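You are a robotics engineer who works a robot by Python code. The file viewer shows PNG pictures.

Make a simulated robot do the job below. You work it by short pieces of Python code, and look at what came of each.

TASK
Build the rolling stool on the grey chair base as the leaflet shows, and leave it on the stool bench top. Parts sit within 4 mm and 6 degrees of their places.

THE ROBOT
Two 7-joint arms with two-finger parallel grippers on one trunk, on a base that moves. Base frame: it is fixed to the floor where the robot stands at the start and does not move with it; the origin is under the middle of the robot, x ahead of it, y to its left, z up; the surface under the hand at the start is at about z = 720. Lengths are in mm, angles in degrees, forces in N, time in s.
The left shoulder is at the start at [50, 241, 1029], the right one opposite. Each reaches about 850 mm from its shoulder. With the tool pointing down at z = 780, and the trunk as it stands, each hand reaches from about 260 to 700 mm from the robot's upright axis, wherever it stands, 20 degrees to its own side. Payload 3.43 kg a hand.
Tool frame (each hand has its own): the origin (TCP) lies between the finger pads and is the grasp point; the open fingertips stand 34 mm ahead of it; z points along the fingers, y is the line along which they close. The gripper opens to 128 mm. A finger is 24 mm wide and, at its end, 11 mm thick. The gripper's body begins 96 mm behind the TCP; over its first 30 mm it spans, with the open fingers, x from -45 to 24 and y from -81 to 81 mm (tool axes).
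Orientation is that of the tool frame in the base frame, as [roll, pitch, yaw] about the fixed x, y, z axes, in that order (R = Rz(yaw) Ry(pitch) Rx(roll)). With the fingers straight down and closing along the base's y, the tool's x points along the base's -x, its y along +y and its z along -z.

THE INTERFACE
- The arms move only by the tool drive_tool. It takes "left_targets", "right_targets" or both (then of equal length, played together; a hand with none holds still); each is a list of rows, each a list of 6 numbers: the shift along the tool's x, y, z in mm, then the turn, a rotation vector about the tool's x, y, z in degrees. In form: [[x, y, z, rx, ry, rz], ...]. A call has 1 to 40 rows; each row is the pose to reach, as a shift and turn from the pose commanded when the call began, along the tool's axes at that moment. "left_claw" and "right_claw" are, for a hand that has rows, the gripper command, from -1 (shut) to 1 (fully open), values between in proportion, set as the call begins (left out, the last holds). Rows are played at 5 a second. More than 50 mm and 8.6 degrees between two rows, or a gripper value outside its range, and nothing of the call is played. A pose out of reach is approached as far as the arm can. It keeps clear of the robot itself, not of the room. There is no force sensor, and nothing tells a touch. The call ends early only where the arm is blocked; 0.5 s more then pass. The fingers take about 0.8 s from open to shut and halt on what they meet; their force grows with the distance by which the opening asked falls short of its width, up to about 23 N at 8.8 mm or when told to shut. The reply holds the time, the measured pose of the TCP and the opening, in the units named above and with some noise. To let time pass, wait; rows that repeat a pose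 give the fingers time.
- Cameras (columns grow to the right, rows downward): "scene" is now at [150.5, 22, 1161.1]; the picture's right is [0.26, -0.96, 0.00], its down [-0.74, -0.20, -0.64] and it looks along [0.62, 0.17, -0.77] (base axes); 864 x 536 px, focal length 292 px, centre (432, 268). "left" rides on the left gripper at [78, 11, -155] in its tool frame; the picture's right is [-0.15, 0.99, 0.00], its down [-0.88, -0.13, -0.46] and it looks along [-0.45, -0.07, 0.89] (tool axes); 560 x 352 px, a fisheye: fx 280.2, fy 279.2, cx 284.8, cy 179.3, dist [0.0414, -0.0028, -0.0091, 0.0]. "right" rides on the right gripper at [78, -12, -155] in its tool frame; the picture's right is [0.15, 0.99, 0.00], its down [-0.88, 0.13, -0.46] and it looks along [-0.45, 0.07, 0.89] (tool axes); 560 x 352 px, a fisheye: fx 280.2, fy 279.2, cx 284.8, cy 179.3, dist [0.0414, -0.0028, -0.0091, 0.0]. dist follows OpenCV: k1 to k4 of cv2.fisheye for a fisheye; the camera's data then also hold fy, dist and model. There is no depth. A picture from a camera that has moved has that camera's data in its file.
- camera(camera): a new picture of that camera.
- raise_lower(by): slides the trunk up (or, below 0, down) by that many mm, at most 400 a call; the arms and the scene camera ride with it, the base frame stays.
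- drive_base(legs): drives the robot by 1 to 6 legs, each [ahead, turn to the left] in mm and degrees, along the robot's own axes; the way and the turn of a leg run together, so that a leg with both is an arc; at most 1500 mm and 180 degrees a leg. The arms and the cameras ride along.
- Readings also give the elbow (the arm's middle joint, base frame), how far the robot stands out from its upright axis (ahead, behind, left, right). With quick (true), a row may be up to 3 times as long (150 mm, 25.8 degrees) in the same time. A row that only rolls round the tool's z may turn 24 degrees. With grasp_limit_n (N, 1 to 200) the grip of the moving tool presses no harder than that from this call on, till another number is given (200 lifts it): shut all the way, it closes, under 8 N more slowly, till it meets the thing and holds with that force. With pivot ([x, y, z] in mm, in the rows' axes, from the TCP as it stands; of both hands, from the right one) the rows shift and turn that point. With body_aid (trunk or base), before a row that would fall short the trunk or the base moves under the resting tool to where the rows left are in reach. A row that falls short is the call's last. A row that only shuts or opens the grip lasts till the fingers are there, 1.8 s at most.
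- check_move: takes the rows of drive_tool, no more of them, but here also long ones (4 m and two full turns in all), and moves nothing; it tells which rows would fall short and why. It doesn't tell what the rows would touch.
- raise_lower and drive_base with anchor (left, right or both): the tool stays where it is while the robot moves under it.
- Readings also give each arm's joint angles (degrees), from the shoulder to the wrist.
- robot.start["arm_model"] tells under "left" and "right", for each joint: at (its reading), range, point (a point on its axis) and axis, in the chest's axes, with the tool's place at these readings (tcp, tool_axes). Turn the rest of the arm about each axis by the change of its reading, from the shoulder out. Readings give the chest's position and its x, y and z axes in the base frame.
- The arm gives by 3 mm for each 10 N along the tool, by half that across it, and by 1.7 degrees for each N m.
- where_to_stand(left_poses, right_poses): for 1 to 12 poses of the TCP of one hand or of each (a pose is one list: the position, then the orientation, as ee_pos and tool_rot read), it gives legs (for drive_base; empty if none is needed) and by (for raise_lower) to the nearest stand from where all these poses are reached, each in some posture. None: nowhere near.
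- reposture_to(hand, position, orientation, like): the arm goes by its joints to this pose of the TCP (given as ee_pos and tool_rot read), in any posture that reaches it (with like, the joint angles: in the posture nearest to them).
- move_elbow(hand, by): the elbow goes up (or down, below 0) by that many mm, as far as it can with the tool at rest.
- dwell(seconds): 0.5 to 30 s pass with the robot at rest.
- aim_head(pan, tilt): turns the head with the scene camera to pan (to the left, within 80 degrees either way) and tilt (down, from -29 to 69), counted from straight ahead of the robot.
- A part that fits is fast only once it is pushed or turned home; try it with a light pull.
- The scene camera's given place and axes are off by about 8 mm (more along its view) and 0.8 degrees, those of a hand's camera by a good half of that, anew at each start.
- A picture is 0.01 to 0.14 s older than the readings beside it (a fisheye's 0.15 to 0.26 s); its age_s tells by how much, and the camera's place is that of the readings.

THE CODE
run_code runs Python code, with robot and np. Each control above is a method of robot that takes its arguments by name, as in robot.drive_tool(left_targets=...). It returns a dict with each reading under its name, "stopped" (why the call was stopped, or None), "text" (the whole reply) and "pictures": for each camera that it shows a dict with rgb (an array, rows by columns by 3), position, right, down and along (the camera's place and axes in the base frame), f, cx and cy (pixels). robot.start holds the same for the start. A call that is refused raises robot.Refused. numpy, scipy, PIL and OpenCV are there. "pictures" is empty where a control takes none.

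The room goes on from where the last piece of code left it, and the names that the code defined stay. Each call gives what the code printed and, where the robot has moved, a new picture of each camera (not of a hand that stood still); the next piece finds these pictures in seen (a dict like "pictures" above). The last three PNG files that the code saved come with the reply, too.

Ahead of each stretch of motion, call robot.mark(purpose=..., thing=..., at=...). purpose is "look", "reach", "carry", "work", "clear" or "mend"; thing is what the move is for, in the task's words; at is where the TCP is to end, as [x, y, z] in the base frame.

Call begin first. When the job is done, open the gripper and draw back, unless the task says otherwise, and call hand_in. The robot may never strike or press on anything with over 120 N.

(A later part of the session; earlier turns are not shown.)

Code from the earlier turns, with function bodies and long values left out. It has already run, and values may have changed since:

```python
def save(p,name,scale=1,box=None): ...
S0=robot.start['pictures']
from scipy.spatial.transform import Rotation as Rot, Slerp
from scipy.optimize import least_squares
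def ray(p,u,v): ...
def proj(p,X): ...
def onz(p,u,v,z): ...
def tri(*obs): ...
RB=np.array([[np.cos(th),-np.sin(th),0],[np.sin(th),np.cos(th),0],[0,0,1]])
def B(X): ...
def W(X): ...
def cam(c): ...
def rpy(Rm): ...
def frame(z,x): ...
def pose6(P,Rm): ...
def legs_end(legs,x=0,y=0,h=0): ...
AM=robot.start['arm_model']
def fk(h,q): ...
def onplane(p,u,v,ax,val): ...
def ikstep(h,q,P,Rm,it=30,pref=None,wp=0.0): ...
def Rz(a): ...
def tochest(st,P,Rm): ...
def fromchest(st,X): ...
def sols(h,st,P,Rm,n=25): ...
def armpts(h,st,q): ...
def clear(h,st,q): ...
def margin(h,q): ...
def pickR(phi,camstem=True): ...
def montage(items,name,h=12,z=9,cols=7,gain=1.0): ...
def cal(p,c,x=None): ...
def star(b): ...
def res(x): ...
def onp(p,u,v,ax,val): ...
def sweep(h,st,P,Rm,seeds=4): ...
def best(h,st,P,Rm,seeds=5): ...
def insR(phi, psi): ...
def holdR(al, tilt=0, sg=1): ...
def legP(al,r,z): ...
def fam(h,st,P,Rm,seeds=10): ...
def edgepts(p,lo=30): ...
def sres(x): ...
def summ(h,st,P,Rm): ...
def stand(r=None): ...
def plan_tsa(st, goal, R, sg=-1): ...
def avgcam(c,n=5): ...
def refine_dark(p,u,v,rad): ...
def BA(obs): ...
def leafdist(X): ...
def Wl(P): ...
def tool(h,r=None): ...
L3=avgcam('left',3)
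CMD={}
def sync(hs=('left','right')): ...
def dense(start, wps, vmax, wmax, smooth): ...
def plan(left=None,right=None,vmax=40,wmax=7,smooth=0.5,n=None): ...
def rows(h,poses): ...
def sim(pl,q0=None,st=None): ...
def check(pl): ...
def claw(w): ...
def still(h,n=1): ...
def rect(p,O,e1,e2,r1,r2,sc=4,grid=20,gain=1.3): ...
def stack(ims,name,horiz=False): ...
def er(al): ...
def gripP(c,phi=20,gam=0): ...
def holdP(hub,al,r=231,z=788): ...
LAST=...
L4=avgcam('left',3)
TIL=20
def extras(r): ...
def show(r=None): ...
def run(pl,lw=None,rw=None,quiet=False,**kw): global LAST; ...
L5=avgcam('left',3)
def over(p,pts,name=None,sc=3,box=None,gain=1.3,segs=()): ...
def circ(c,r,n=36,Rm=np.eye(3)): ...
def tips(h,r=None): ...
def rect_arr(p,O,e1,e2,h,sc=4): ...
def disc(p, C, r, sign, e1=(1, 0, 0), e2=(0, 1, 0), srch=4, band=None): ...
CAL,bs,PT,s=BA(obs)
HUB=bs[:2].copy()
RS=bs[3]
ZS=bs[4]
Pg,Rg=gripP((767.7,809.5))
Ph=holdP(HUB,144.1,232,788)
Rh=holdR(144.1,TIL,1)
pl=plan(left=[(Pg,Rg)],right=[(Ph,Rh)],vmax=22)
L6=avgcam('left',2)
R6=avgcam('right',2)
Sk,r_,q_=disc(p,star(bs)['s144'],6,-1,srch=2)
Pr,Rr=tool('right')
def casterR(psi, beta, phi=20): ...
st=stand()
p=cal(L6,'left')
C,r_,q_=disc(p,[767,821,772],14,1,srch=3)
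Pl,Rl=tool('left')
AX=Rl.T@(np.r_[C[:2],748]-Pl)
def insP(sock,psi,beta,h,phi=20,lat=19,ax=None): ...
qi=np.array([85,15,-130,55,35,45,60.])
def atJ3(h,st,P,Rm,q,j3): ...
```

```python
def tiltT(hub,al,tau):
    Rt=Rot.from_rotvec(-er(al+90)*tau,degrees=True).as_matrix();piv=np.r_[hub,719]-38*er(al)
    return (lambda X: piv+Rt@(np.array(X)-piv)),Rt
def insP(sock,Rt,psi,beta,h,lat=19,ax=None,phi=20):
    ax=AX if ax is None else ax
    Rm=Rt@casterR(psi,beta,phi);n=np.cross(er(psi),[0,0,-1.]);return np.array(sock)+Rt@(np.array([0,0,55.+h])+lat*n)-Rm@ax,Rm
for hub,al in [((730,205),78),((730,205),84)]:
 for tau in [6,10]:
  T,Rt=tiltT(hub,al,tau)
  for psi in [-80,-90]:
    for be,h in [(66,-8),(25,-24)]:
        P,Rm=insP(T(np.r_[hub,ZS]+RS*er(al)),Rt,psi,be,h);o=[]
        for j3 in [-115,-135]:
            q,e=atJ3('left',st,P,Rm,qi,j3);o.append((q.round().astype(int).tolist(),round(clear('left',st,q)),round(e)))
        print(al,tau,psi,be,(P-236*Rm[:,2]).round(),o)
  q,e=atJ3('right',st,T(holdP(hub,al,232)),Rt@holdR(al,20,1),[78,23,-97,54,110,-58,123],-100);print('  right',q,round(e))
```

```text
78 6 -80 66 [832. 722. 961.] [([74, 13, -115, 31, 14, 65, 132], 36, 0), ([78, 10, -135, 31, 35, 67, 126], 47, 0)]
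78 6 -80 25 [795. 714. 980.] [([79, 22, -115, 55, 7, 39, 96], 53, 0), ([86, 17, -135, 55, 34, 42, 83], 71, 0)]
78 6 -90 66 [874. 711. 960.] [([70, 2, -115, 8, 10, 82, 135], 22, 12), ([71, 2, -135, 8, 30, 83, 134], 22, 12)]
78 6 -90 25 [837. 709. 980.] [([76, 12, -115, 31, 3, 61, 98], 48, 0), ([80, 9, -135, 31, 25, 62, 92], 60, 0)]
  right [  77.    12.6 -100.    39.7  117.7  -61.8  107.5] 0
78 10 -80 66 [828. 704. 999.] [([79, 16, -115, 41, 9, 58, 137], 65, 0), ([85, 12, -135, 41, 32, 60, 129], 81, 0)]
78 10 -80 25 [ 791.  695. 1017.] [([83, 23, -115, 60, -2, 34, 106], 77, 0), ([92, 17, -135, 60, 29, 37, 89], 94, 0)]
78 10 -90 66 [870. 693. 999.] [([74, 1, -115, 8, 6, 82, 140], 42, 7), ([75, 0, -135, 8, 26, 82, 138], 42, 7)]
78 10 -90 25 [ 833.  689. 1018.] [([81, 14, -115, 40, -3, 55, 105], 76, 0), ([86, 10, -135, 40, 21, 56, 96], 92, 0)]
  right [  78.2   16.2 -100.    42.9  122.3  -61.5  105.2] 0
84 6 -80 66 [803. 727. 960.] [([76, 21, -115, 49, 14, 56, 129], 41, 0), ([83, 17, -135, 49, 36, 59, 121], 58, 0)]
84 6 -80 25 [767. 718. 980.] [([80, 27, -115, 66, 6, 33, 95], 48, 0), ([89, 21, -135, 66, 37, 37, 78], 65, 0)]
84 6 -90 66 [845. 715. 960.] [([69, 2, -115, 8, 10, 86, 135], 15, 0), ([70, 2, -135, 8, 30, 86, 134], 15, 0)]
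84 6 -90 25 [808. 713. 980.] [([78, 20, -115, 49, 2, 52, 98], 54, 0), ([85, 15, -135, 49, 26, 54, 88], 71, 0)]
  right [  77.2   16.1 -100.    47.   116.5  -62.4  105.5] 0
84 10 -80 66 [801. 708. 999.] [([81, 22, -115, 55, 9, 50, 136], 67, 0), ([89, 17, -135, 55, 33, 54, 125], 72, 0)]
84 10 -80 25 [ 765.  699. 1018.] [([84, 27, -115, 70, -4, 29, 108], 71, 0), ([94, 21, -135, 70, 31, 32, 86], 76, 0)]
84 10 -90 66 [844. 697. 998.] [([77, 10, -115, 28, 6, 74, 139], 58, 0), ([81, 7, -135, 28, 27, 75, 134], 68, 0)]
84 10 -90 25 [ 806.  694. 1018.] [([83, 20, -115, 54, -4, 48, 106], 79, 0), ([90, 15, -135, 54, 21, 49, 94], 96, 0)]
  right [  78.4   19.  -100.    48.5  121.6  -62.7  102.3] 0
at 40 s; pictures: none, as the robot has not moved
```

```python
WH=np.array([728.,205.]);WAL=82.;WTAU=10.;WPSI=-83.
def swing(hub0,al0,tau0,hub1,al1,tau1,rel,n=8):
    # rel: tool pose in the flat leg frame (x along leg, origin on the hub axis at z=0)
    o=[]
    for t in np.linspace(0,1,n+1)[1:]:
        hub=np.array(hub0)+(np.array(hub1)-hub0)*t;al=al0+(al1-al0)*t
        tt=np.clip(t*2-1,0,1) if tau1>tau0 else np.clip(t*2,0,1);T,Rt=tiltT(hub,al,tau0+(tau1-tau0)*tt)
        o.append((T(np.r_[hub,0]+Rz(al)@rel[0]),Rt@Rz(al)@rel[1]))
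    return o
def jpath(h,q1,q2,n=10,bump=0):
    o=[];st=stand()
    for t in np.linspace(0,1,n+1)[1:]:
        p,R,_,_=fk(h,q1+(q2-q1)*t);o.append((fromchest(st,p)+[0,0,bump*np.sin(np.pi*t)],Rz(st[2])@R))
    return o
sync();st=stand()
REL=(Rz(-144.1)@(CMD['right'][0]-np.r_[HUB,0]),Rz(-144.1)@CMD['right'][1])
SKT=Rr.T@(np.array([494.4,380.85,822.3])-Pr)
T,Rt=tiltT(WH,WAL,WTAU);SK=T(np.r_[WH,ZS]+RS*er(WAL))
Pi,Ri=insP(SK,Rt,WPSI,66,22)
P1=CMD['left'][0]+[0,0,110];R1=CMD['left'][1]
q1,_=atJ3('left',st,P1,R1,np.array(LAST['left_joint angles']),-122);q2,_=atJ3('left',st,Pi,Ri,[85,17,-125,50,20,55,130],-125)
wl=[(P1,R1)]+jpath('left',q1,q2);wl[-1]=(Pi,Ri)
print(np.array([w[0] for w in wl]).round().tolist())
wr=swing(HUB,144.1,0,WH,WAL,WTAU,REL)
pl=plan(left=wl,right=wr,wmax=8.2,smooth=.4);sim(pl);check(pl)
def mindist(pl):
    st=stand();ql=np.array(LAST['left_joint angles']);qr=np.array(LAST['right_joint angles']);o=[]
    for i in range(len(next(iter(pl.values())))):
        if 'left' in pl: ql=ikstep('left',ql,*tochest(st,*pl['left'][i]))[0]
        if 'right' in pl: qr=ikstep('right',qr,*tochest(st,*pl['right'][i]))[0]
        X,a=armpts('left',st,ql);Y,b=armpts('right',st,qr);o.append(round((np.linalg.norm(X[:,None]-Y[None],axis=2)-a[:,None]-b[None]).min()))
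    return o
print(mindist(pl))
```

```text
[[769.0, 815.0, 871.0], [766.0, 783.0, 872.0], [764.0, 750.0, 874.0], [763.0, 717.0, 879.0], [762.0, 682.0, 885.0], [763.0, 647.0, 893.0], [764.0, 613.0, 903.0], [766.0, 578.0, 914.0], [769.0, 544.0, 926.0], [772.0, 511.0, 941.0], [776.0, 480.0, 956.0]]
 sim left 35 rows; clr 49 margin 20 err 0.1 q [  87.9   16.6 -127.4   49.9   21.8   57.5  133.8]
 sim right 35 rows; clr 94 margin 40 err 0.1 q [ 74.4  19.1 -89.7  47.8 111.9 -65.8 106. ]
 check: left hand would fall short: row 27, 28, 29, 30, 31, 32, 33, 34, 35 (row 27: joint 7 at its end (1 is at the shoulder); short by 2.0 mm and 55.0 degrees; another posture of the arm reaches the last pose; with body_aid the robot looks for a place from which the rows are in reach)
[358, 358, 358, 358, 358, 358, 346, 330, 315, 299, 284, 269, 254, 240, 226, 212, 199, 187, 175, 161, 148, 136, 124, 113, 102, 92, 82, 74, 65, 57, 49, 39, 30, 20, 18]
at 40 s; pictures: scene
```

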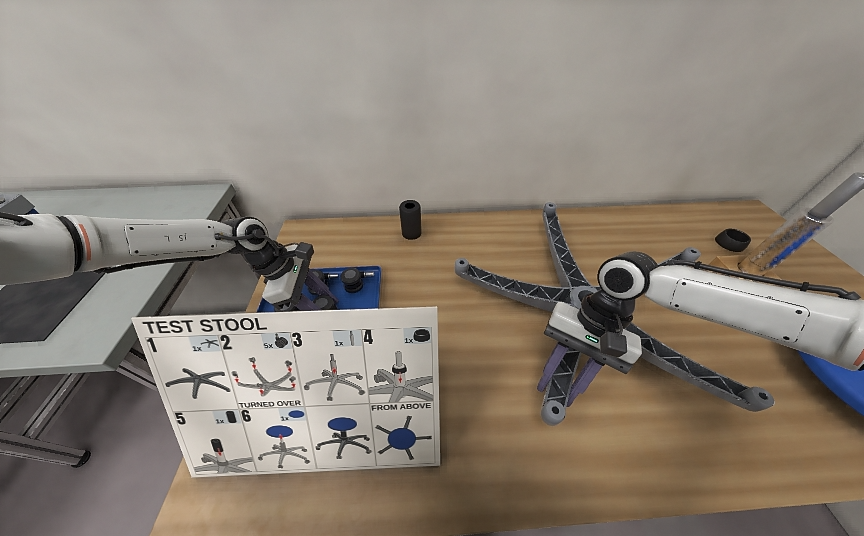

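```python
def rows(h,poses):
    P0,R0=CMD[h];o=[];prev=np.zeros(3)
    for P,Rm in poses:
        rv=Rot.from_matrix(R0.T@Rm).as_rotvec(degrees=True);n=np.linalg.norm(rv)
        if n>1e-6:
            alt=rv*(n-360)/n
            if np.linalg.norm(alt-prev)<np.linalg.norm(rv-prev): rv=alt
        prev=rv;o.append([float(a) for a in np.r_[R0.T@(P-P0),rv]])
    return o
Pi,Ri=insP(SK-Rt@er(WPSI)*40,Rt,WPSI,66,15)
q2,_=atJ3('left',st,Pi,Ri,[85,17,-125,50,20,55,130],-125)
wl=[(P1,R1)]+jpath('left',q1,q2,bump=25);wl[-1]=(Pi,Ri)
pl=plan(left=wl,right=wr,wmax=8.2,smooth=.4)
n=len(pl['left']);pr=plan(right=wr,n=20)['right'];pl['right']=pr+[pr[-1]]*(n-20)
sim(pl);check(pl);print(mindist(pl))
```

```text
sim left 34 rows; clr 50 margin 18 err 0.1 q [  90.    22.8 -129.3   56.3   22.1   58.1  131.1]
 sim right 34 rows; clr 94 margin 40 err 0.3 q [ 74.4  19.1 -89.7  47.8 111.9 -65.8 106. ]
 check: every row is in reach
[358, 358, 358, 358, 358, 340, 323, 307, 292, 272, 255, 241, 230, 220, 211, 200, 191, 183, 175, 167, 158, 150, 142, 135, 127, 116, 106, 97, 87, 77, 68, 59, 51, 49]
at 40 s; pictures: scene
```

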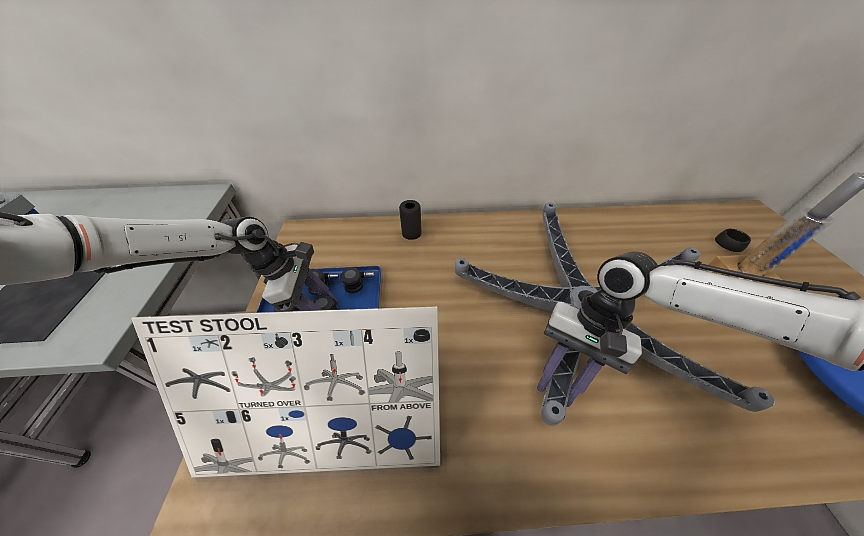

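```python
robot.mark(purpose="carry",thing="caster",at=Wl(Pi))
run({h:p[:20] for h,p in pl.items()})
rest={'left':pl['left'][20:]}
sim(rest)
if LAST['left_joint angles'][2]<-100 and LAST['left_grip_width']>45: run(rest)
L7=avgcam('left',3);R7=avgcam('right',3)
Pr,Rr=tool('right');Pl,Rl=tool('left');SKm=Pr+Rr@SKT;print(SKm,SK)
stack([over(cal(L7,'left'),[SKm,Pl+Rl@AX],sc=3,box=(150,20,430,280)),over(cal(R7,'right'),[SKm],sc=3,box=(150,0,430,260))],'a.png',True)
```

```text
t 44.4 stop None st [194.7 618.7 -12.  161.3] ["left joints allow a turn about the tool's z of: [240.0, -130.0]", "right joints allow a turn about the tool's z of: [70.0, -280.0]"]
  left [755.1 647.4 924.8] w 49.2 q [  97   38 -125   69  -17   58   47] el [ 578.  962. 1209.] clr 91
  right [758.5 420.6 835.2] w 38.6 q [ 75  18 -90  47 113 -66 104] el [ 459.  237. 1112.] clr 165
  err left [0.8 0.  0.1] [ 0.  -0.1  0.1]
  err right [0.6 3.3 0.3] [ 0.3 -0.8  1.3]
 sim left 14 rows; clr 81 margin 18 err 0.0 q [  90.    23.1 -128.7   56.6   21.3   57.9  131.6]
t 47.7 stop None st [194.7 618.7 -12.  161.5] ["left joints allow a turn about the tool's z of: [340.0, -50.0]"]
  left [770.5 521.  957.4] w 49.2 q [  88   24 -124   56   16   57  134] el [ 598.  891. 1172.] clr 87
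  right [758.6 420.6 835.1] w 38.6 q [ 75  18 -90  47 113 -66 104] el [ 459.  237. 1112.] clr 165
  err left [-0.3  1.1  1.7] [ 0.1 -0.3  0.1]
[765.5 481.1 879.8] [766.3 477.9 879.1]
at 48 s; pictures: scene, right, left, a.png
```

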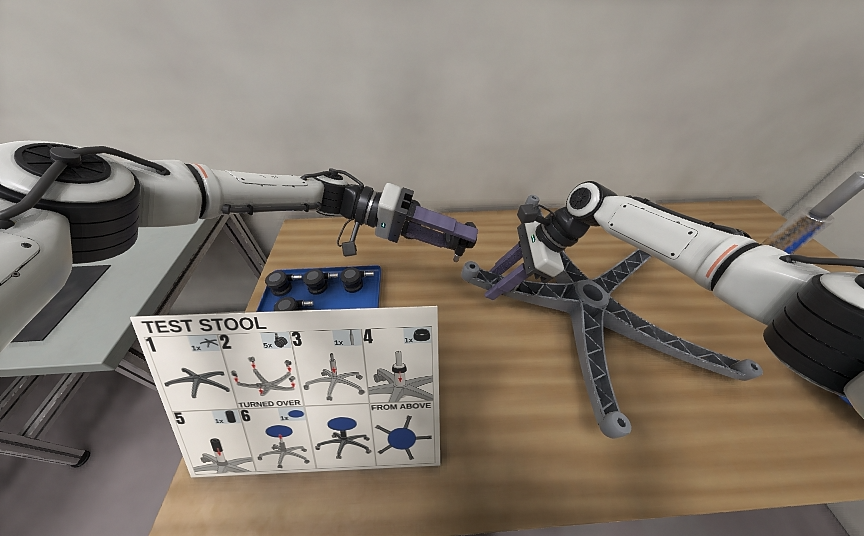

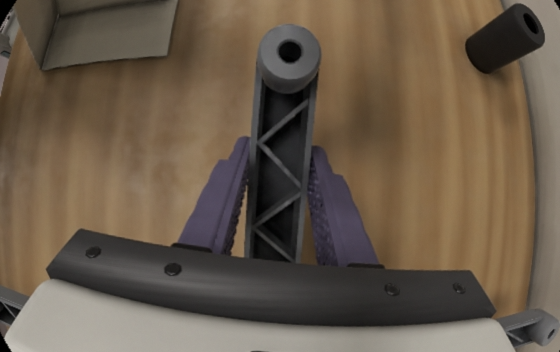

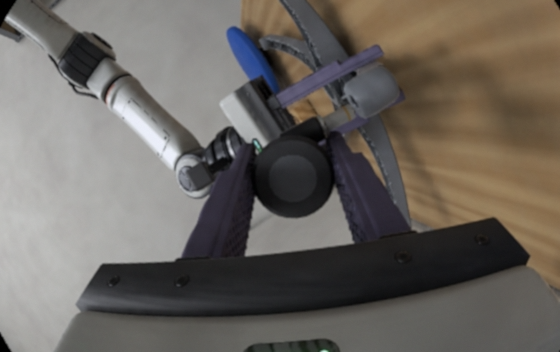

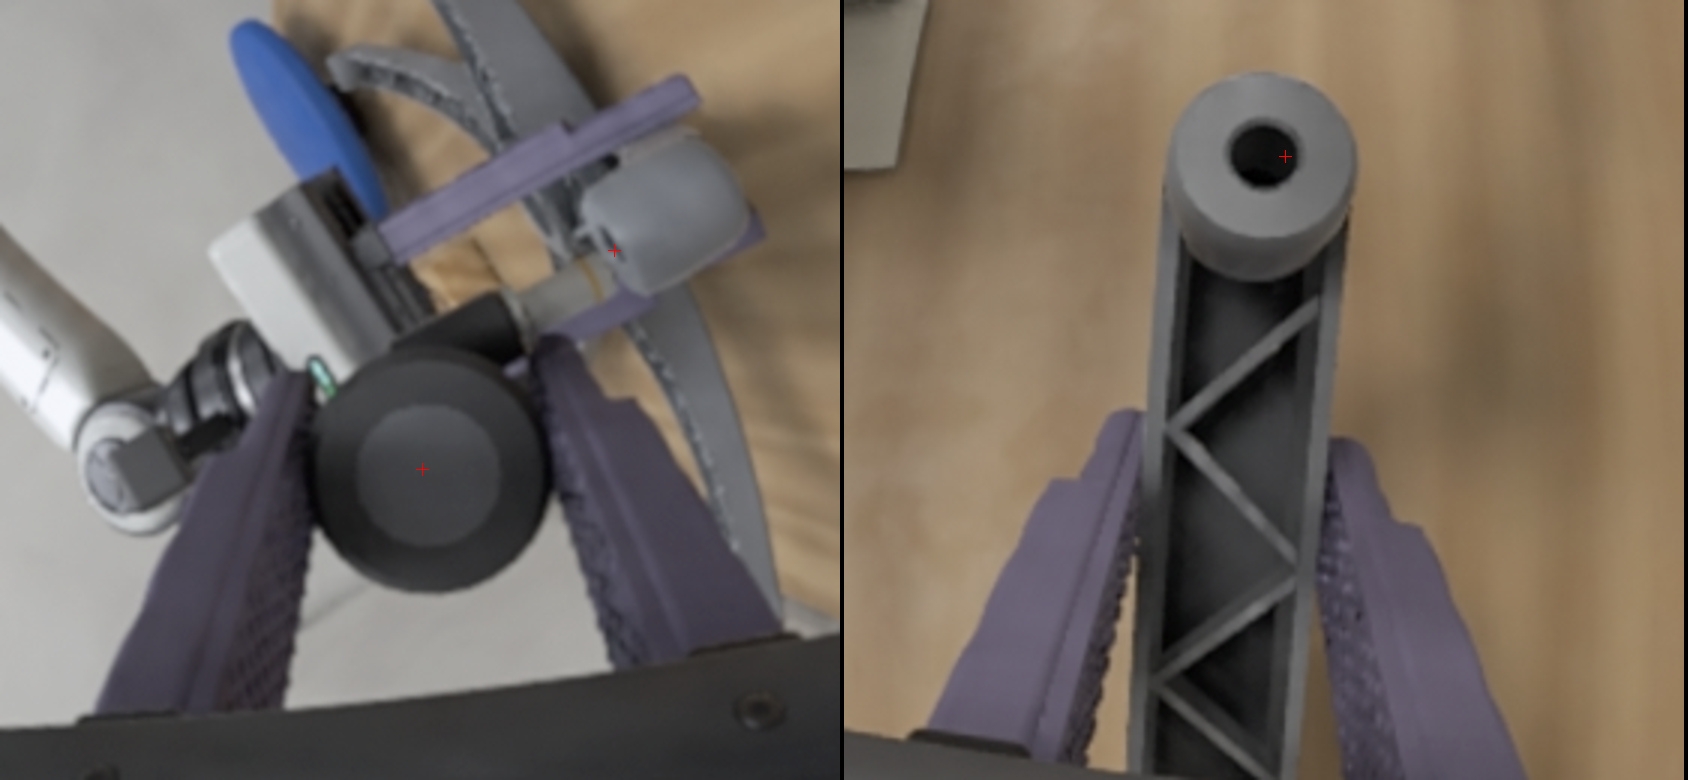

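```python
Z0=719.0
MOD={k:np.r_[RS*er(72*k)[:2],ZS-Z0] for k in range(5)};MOD['hub']=np.array([0,0,780.6-Z0])
def fitbase(ob,t0,R0,prior=None):
    def f(x):
        R=Rot.from_rotvec(x[3:],degrees=True).as_matrix()@R0
        r=[(proj(p,x[:3]+R@MOD[k])-[u,v])/0.3 for k,p,u,v in ob]
        return np.r_[np.ravel(r),(x[:3]-t0)/30,x[3:]/10]
    s=least_squares(f,np.r_[t0,0,0,0],loss='soft_l1',f_scale=2);return s.x[:3],Rot.from_rotvec(s.x[3:],degrees=True).as_matrix()@R0,s.fun[:-6].reshape(-1,2)*.3
def refob(p,t,R,ks,srch=3):
    o=[]
    for k in ks:
        C,r,q=disc(p,t+R@MOD[k],24 if k=='hub' else 5.9,-1,R[:,0],R[:,1],srch=srch);o.append((k,p,*proj(p,C)))
    return o
S7=avgcam('scene',3);cS,cR,cL=cal(S7,'scene'),cal(R7,'right'),cal(L7,'left')
ob=[(0,cS,471,266),(1,cS,621,421),(2,cS,754,367),('hub',cS,594,292),(0,cR,289.7,51.5)]
tb,Rb,e=fitbase(ob,T(np.r_[WH,Z0]),Rt@Rz(WAL))
ob=refob(cS,tb,Rb,[0,1,2,'hub'])+refob(cR,tb,Rb,[0]);tb,Rb,e=fitbase(ob,tb,Rb);print(tb,Rot.from_matrix(Rb).as_euler('ZYX',degrees=True),e,tb+Rb@MOD[0])
stack([over(cS,[tb+Rb@m for m in MOD.values()],sc=4,box=(430,180,800,450))],'a.png')
SKm=tb+Rb@MOD[0]
# caster in the left tool
s_,c_=np.sin(np.radians(20)),np.cos(np.radians(20));aT=np.array([-s_,0,c_]);XT=np.array([c_,0,s_]);YT=np.array([0,1.,0])
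C,r_,q_=disc(cL,Pl+Rl@(AX-24*aT),14,1,Rl@XT,Rl@YT,srch=2.5);print('cap',Rl.T@(C-Pl)+24*aT,r_,q_,AX)
n_=np.cross(er(WPSI),[0,0,-1.])
im1=rect(cL,Pl+Rl@AX,Rl@YT,Rl@XT,(-30,65),(-30,55),9,10)
im2=over(cL,[SKm],sc=9,box=(310,50,410,140),segs=[circ(SKm,14.5,36,Rb),circ(SKm,6,18,Rb),circ(SKm-17*Rb[:,2],16,36,Rb)])
stack([im1,im2],'b.png',True)
```

```text
[748.5 205.5 725.9] [ 86.8 -10.1  -1.2] [[-0.  -0.1]
 [-0.1 -0.4]
 [-0.   0.1]
 [ 0.1  0.1]
 [-0.1  0. ]] [761.8 481.1 879.7]
cap [-9.5  2.7 10.8] 13.898564674948508 0.1005047515118278 [-10.7   0.8  10.4]
at 48 s; pictures: a.png, b.png
```

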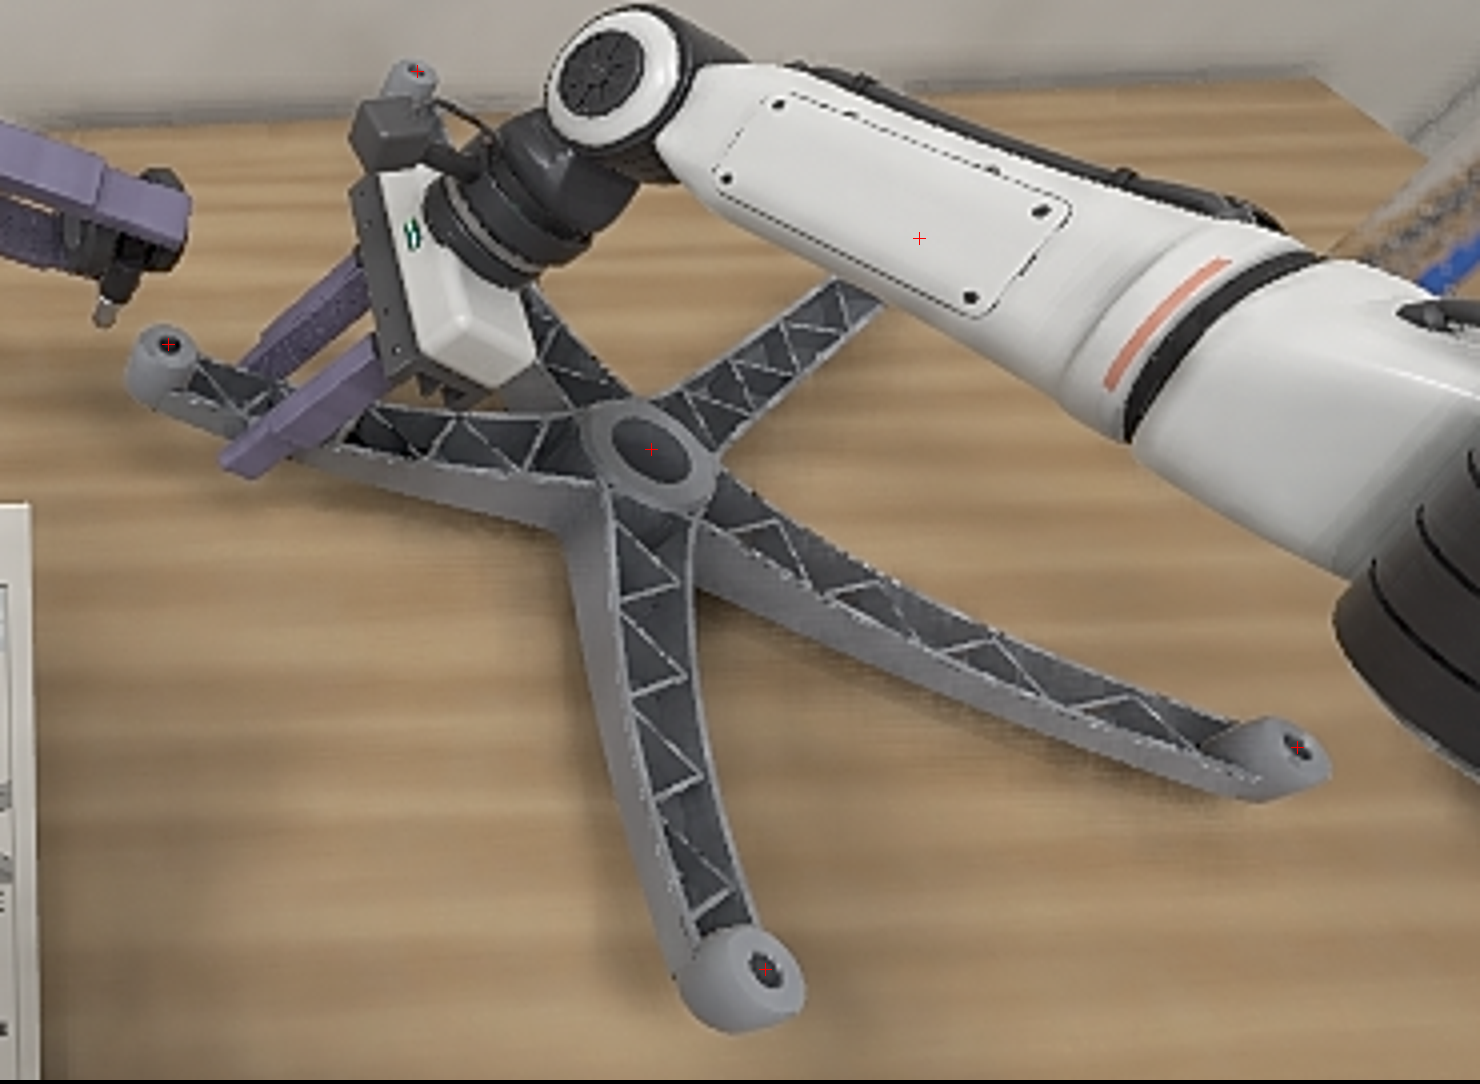

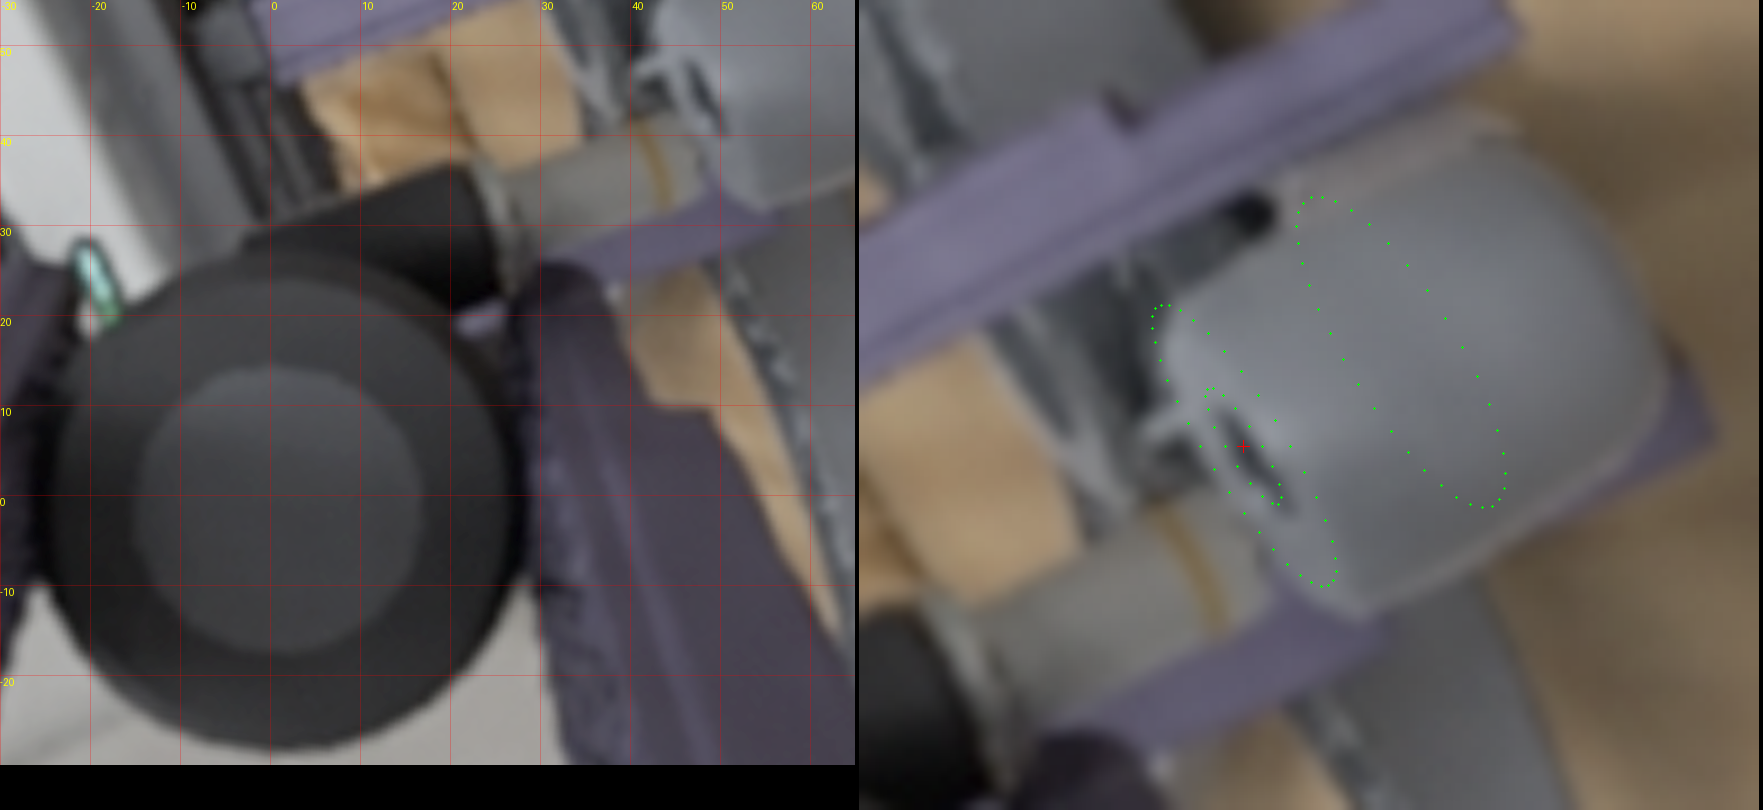

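```python
def camR(p):
    U,_,Vt=np.linalg.svd(np.stack([p['right'],p['down'],p['along']],1));return U@Vt
MT={}
for h in ['left','right']:
    P,Rm=tool(h,robot.start);p=S0[h];MT[h]=(Rm.T@(B(p['position'])-P),Rm.T@RB.T@camR(p));print(h,MT[h][0],np.round(MT[h][1].T,3))
def toolof(p,h):
    Rm=RB.T@camR(p)@MT[h][1].T;return B(p['position'])-Rm@MT[h][0],Rm
for h in ['left','right']:
    print(h,tool(h)[0],[toolof(cam(h),h)[0] for i in range(5)],CMD[h][0])
print(toolof(L6,'left')[0],toolof(L5,'left')[0],toolof(L4,'left')[0],toolof(L3,'left')[0])
```

```text
left [  78.8   12.9 -155.4] [[-0.1  1.  -0. ]
 [-0.9 -0.1 -0.5]
 [-0.5 -0.1  0.9]]
right [  76.8  -12.6 -154.8] [[ 0.1  1.  -0. ]
 [-0.9  0.1 -0.5]
 [-0.4  0.1  0.9]]
left [770.5 521.  957.4] [array([771.2, 520.5, 957.4]), array([771.2, 520.5, 957.4]), array([771.2, 520.5, 957.4]), array([771.2, 520.5, 957.4]), array([771.2, 520.5, 957.4])] [770.8 519.9 955.7]
right [758.6 420.6 835.1] [array([759.2, 420.2, 836.7]), array([759.2, 420.2, 836.7]), array([759.2, 420.2, 836.7]), array([759.2, 420.2, 836.7]), array([759.2, 420.2, 836.7])] [757.9 417.3 834.9]
[770.3 816.9 761.4] [770.2 839.8 822.9] [784.  884.  939.9] [ 767.1  866.5 1104.6]
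at 48 s; pictures: none, as the robot has not moved
```

```python
for h,m in [('left',(78,11,-155)),('right',(78,-12,-155))]: MT[h]=(np.array(m,float),MT[h][1])
def axle_in_tool(L,ax):
    P,Rm=toolof(L,'left');c=cal(L,'left');C,r_,q_=disc(c,P+Rm@(ax-24*aT),14,1,Rm@XT,Rm@YT,srch=2.5);return Rm.T@(C-P)+24*aT,r_,q_
print(axle_in_tool(L6,AX),axle_in_tool(L7,AX))
P6,R6_=toolof(L6,'left');ax0=R6_.T@(np.array([767.8,821.8,748])-P6);print(ax0)
AX=axle_in_tool(L7,ax0)[0];print(AX)
def stemT(ax,beta):
    d=np.cos(np.radians(beta))*XT+np.sin(np.radians(beta))*YT;n=np.cross(aT,d);return ax+55*d-19*n,d,n
def stemsegs(tip,d,a):
    Rm=np.stack([a,np.cross(d,a),d],1);return [circ(tip,4.3,12,Rm),circ(tip-4.5*d,5.5,14,Rm),circ(tip-22*d,8,18,Rm)]
def view(L,S,ax,beta,SKw,Rb,name='a.png'):
    P,Rm=toolof(L,'left');tip,d,n=stemT(ax,beta);tw=P+Rm@tip;sg=stemsegs(tw,Rm@d,Rm@aT)+[circ(SKw,14.5,30,Rb),circ(SKw,6,14,Rb)]
    cl,cs=cal(L,'left'),cal(S,'scene');ims=[]
    for c,hw,sc in [(cl,42,10),(cs,21,20)]:
        m=((proj(c,tw)+proj(c,SKw))/2).round().astype(int);box=(m[0]-hw,m[1]-hw,m[0]+hw,m[1]+hw)
        ims.append(over(c,[tw,SKw],sc=sc,box=box,segs=sg,gain=1.4));print('box',box,'tip px',proj(c,tw),'sock px',proj(c,SKw))
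    stack(ims,name,True);print('tip',tw,'sock',SKw,'delta in leg frame',Rb.T@(SKw-tw),'stem dir',np.degrees(Rb.T@Rm@d)[:2]);return tw
BETA=68.5;tw=view(L7,S7,AX,BETA,SKm,Rb)
```

```text
(array([-9.7,  0.6, 10.8]), np.float64(13.863319029291954), 0.09588772988844063) (array([-9.5,  0.5, 10.8]), np.float64(13.888168801966616), 0.09958043874318623)
[-9.9  0.6 11.4]
[-9.7  0.5 11.4]
box (np.int64(310), np.int64(62), np.int64(394), np.int64(146)) tip px [351.1 108.7] sock px [352.2  99.2]
box (np.int64(443), np.int64(242), np.int64(485), np.int64(284)) tip px [455.5 259.6] sock px [471.8 265.9]
tip [763.2 515.9 899.3] sock [761.8 481.1 879.7] delta in leg frame [-37.7  -0.3 -13.2] stem dir [ 0.5 -2.4]
at 48 s; pictures: a.png
```

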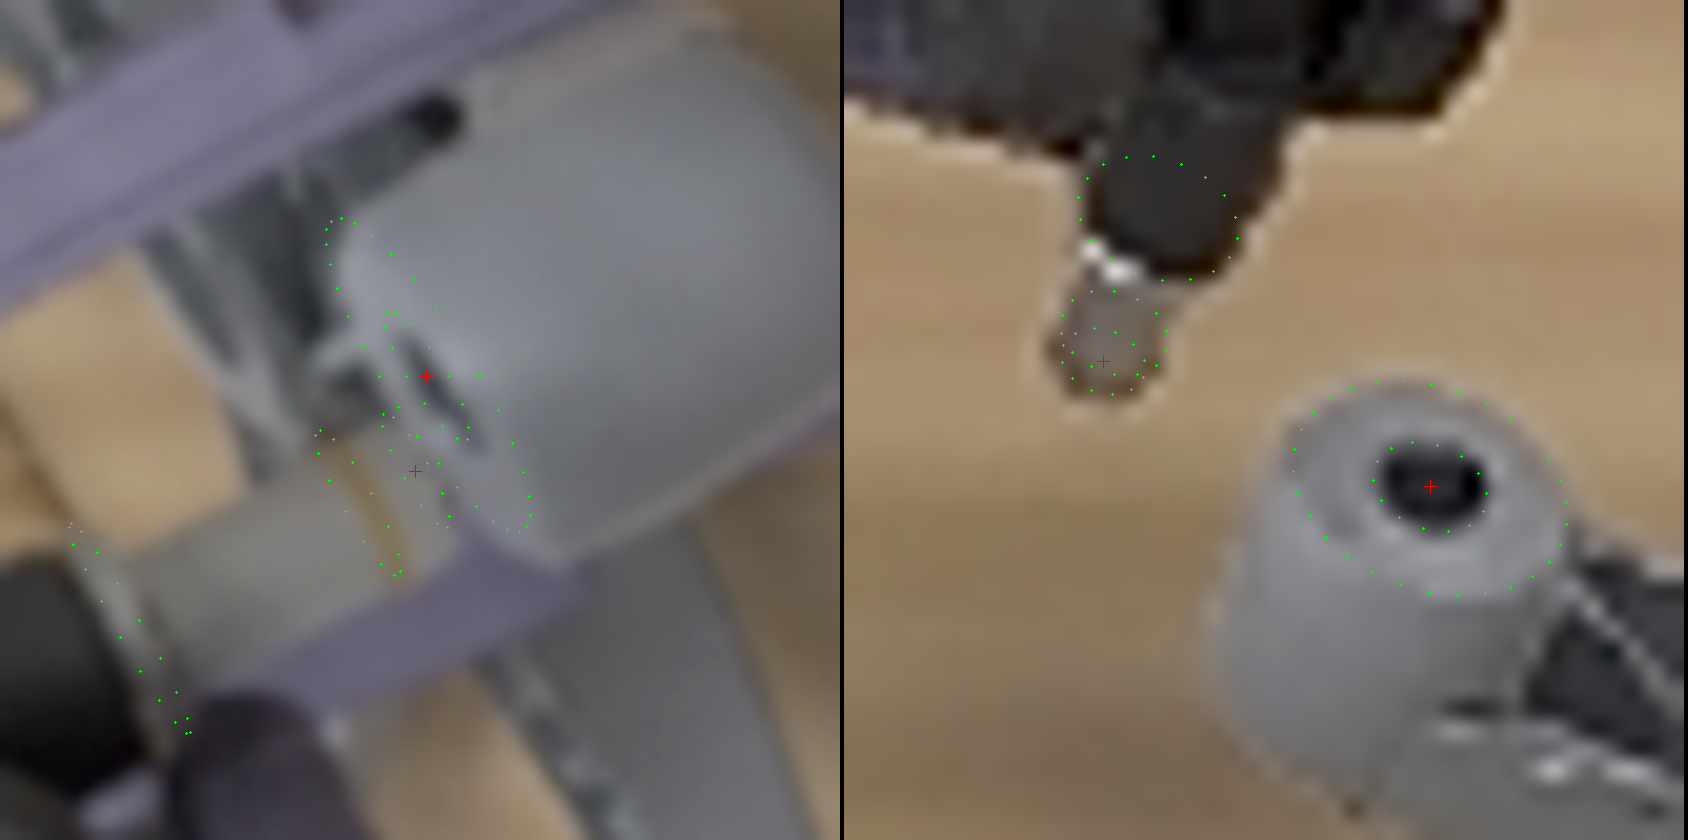

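```python
def delta(L,S,tl,ts,sl,ss):
    cl,cs=cal(L,'left'),cal(S,'scene')
    def t2(a,b):
        f=lambda X:np.r_[proj(cl,X)-a,proj(cs,X)-b];s=least_squares(f,SKm);return s.x,np.abs(s.fun).max()
    a,ea=t2(tl,ts);b,eb=t2(sl,ss);print('tip',a,round(ea,2),'sock',b,round(eb,2),'delta leg',Rb.T@(b-a));return b-a
D=delta(L7,S7,(351.9,109.0),(455.4,259.6),(353.5,100.8),(472.0,265.9))
def cmdtip(beta): 
    P,Rm=CMD['left'];return P+Rm@stemT(AX,beta)[0]
def stempose(tip,beta,psi,Rb):
    # tool pose that puts the stem tip at tip, stem along -z of the base, axle along heading psi
    z=Rb[:,2];a=er(psi);a=a-z*(a@z);a/=np.linalg.norm(a);t,d,n=stemT(AX,beta)
    Rm=np.stack([-z,np.cross(a,-z),a],1)@np.stack([d,n,aT],1).T;return np.array(tip)-Rm@t,Rm
SKc=cmdtip(BETA)+D   # socket mouth in the left hand's command frame
pl=plan(left=[stempose(SKc+Rb[:,2]*11+Rb[:,0]*8,BETA,WPSI,Rb),stempose(SKc+Rb[:,2]*4,BETA,WPSI,Rb)],vmax=14)
robot.mark(purpose="carry",thing="caster",at=Wl(pl['left'][-1][0]))
run(pl)
L8=avgcam('left',3);S8=avgcam('scene',3)
def sockR(R=None):
    c=cal(R or avgcam('right',2),'right');C,r,q=disc(c,SKm,5.9,-1,Rb[:,0],Rb[:,1],srch=3);return C,r,q
tw=view(L8,S8,AX,BETA,SKm,Rb)
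```

```text
tip [763.6 516.  899. ] 0.06 sock [763.4 480.3 879.1] 0.42 delta leg [-38.6  -1.5 -13.4]
t 49.5 stop None st [194.7 618.7 -12.  161.5] ["left joints allow a turn about the tool's z of: [330.0, -40.0]"]
  left [771.9 484.1 942.1] w 49.2 q [  85   18 -123   49   17   58  136] el [ 602.  857. 1150.] clr 83
  right [758.6 420.6 835.2] w 38.6 q [ 75  18 -90  47 113 -66 104] el [ 459.  237. 1112.] clr 165
  err left [-0.5  0.2  2.8] [ 0.1 -0.3  0. ]
box (np.int64(312), np.int64(65), np.int64(396), np.int64(149)) tip px [351.1 108.7] sock px [357.7 104.4]
box (np.int64(451), np.int64(244), np.int64(493), np.int64(286)) tip px [472.2 264. ] sock px [471.8 265.9]
tip [762.  480.7 885.2] sock [761.8 481.1 879.7] delta in leg frame [-0.6  0.3 -5.5] stem dir [ 0.  -0.1]
at 49 s; pictures: scene, left, a.png
```

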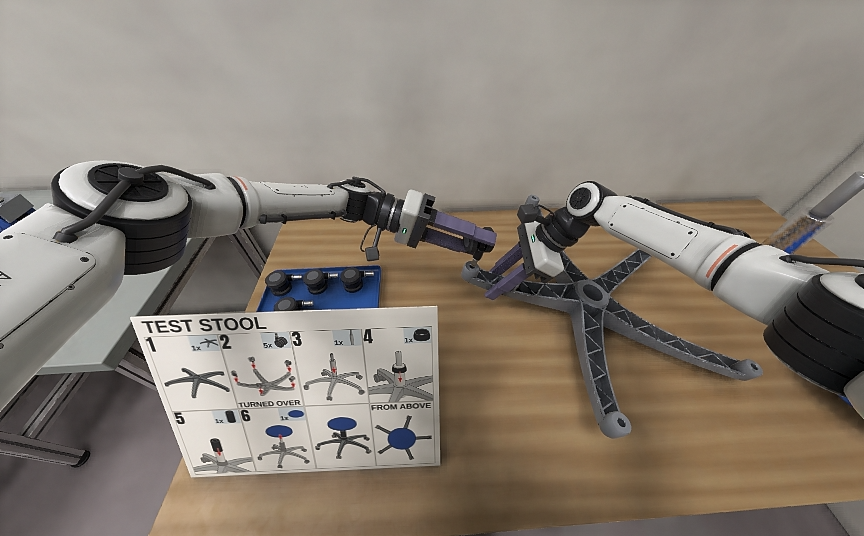

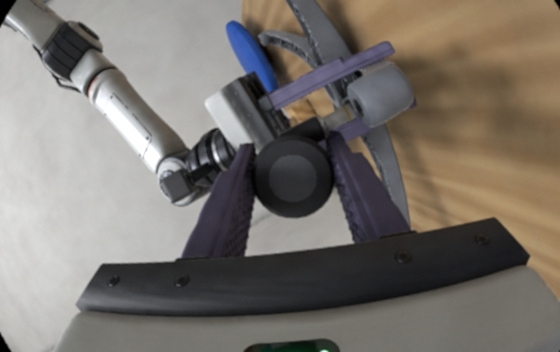

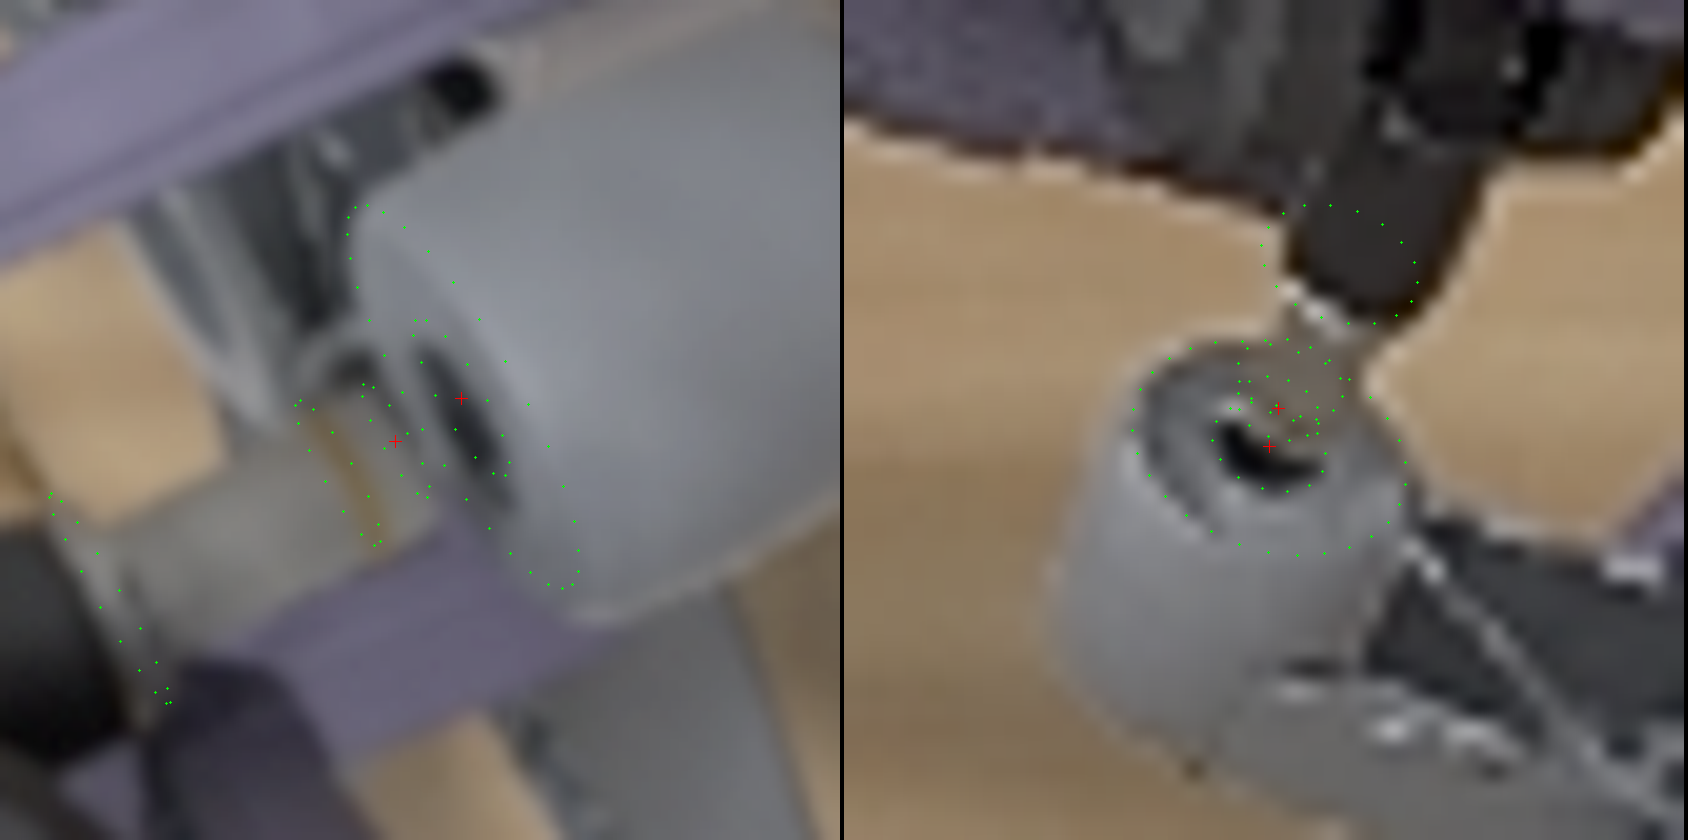

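```python
D=delta(L8,S8,(351.9,109.0),(472.7,263.9),(358.4,107.1),(472.0,265.9))
SKc=cmdtip(BETA)+D;z=Rb[:,2]
pl=plan(left=[stempose(SKc+z*2,BETA,WPSI,Rb),stempose(SKc-z*8,BETA,WPSI,Rb)],vmax=3,smooth=.3)
robot.mark(purpose="work",thing="caster",at=Wl(pl['left'][-1][0]))
run(pl)
L9=avgcam('left',2);S9=avgcam('scene',2)
tw=view(L9,S9,AX,BETA,SKm,Rb)
```

```text
tip [762.6 479.6 884.4] 0.08 sock [763.6 480.1 879.7] 0.72 delta leg [-0.2 -0.9 -4.8]
t 51.2 stop None st [194.7 618.7 -12.  161.5] ["left joints allow a turn about the tool's z of: [330.0, -40.0]"]
  left [773.2 486.7 927.7] w 49.2 q [  83   17 -123   46   17   59  135] el [ 602.  852. 1144.] clr 74
  right [758.5 420.6 835.1] w 38.6 q [ 75  18 -90  47 113 -66 104] el [ 459.  237. 1112.] clr 165
  err left [-0.5  0.9  1. ] [ 0.1 -0.3  0. ]
box (np.int64(305), np.int64(69), np.int64(389), np.int64(153)) tip px [351.1 108.7] sock px [341.9 112.5]
box (np.int64(451), np.int64(246), np.int64(493), np.int64(288)) tip px [471.2 267.8] sock px [471.8 265.9]
tip [762.8 481.4 872.8] sock [761.8 481.1 879.7] delta in leg frame [0.9 0.9 6.9] stem dir [ 0.  -0.2]
at 51 s; pictures: scene, left, a.png
```

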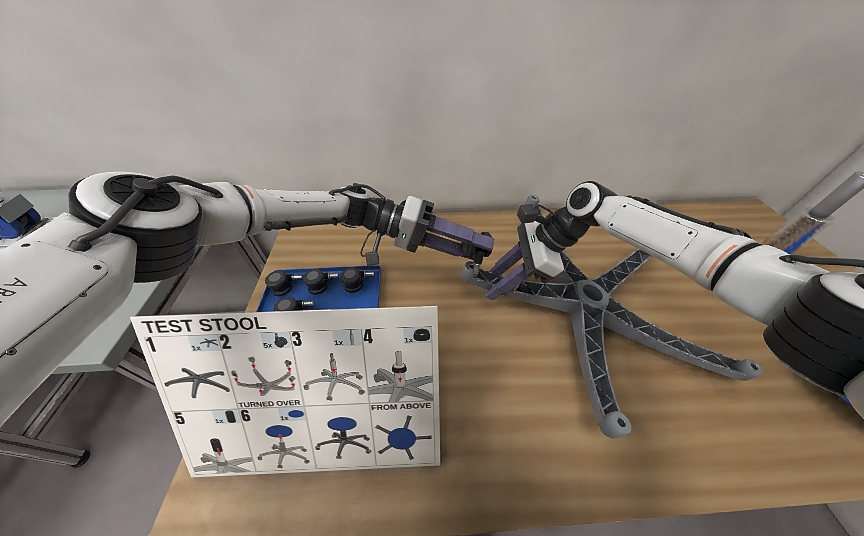

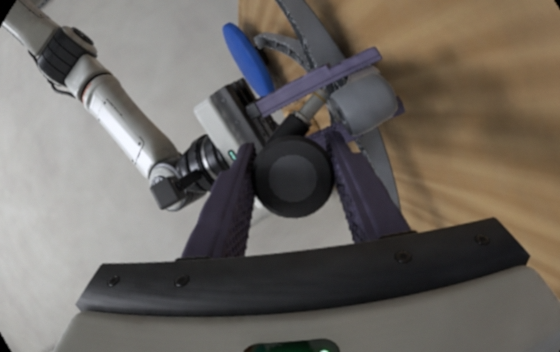

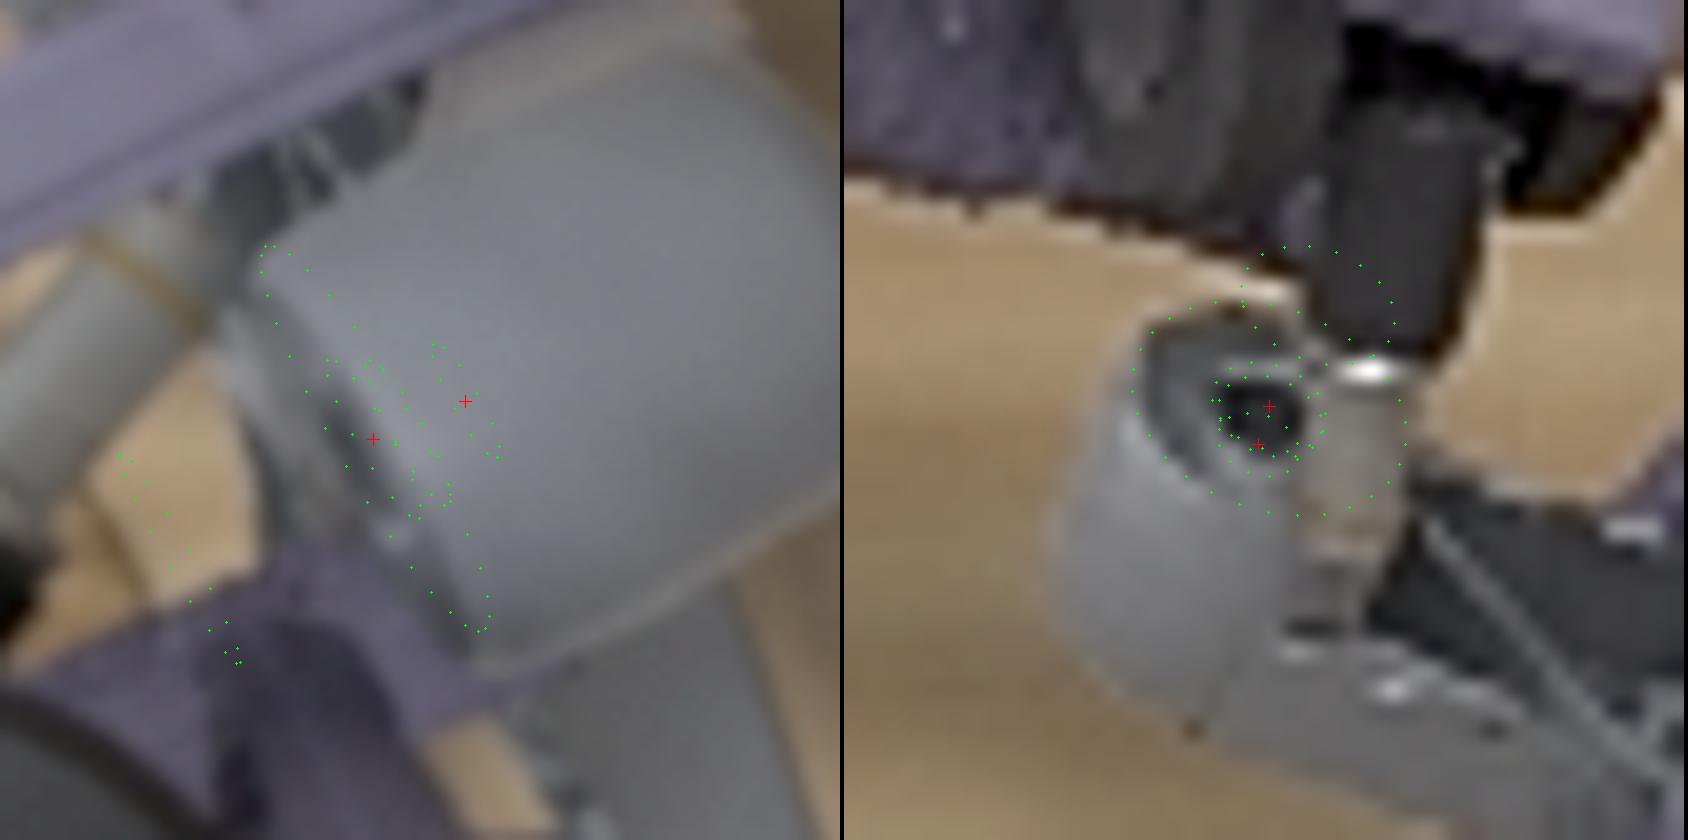

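```python
R9=avgcam('right',3);cR=cal(R9,'right')
P,Rm=toolof(L9,'left')
for be in [44]:
    tip,d,n=stemT(AX,be);tw=P+Rm@tip;sg=stemsegs(tw,Rm@d,Rm@aT)+[circ(SKm,14.5,30,Rb),circ(SKm,6,14,Rb),circ(P+Rm@(AX+24*aT),14,30,Rm@np.stack([XT,YT,aT],1))]
    stack([over(cR,[tw,SKm],sc=7,box=(220,0,340,120),segs=sg,gain=1.6),over(cal(L9,'left'),[tw,SKm],sc=7,box=(270,60,390,180),segs=sg)],'a.png',True)
```

```text
at 51 s; pictures: a.png
```

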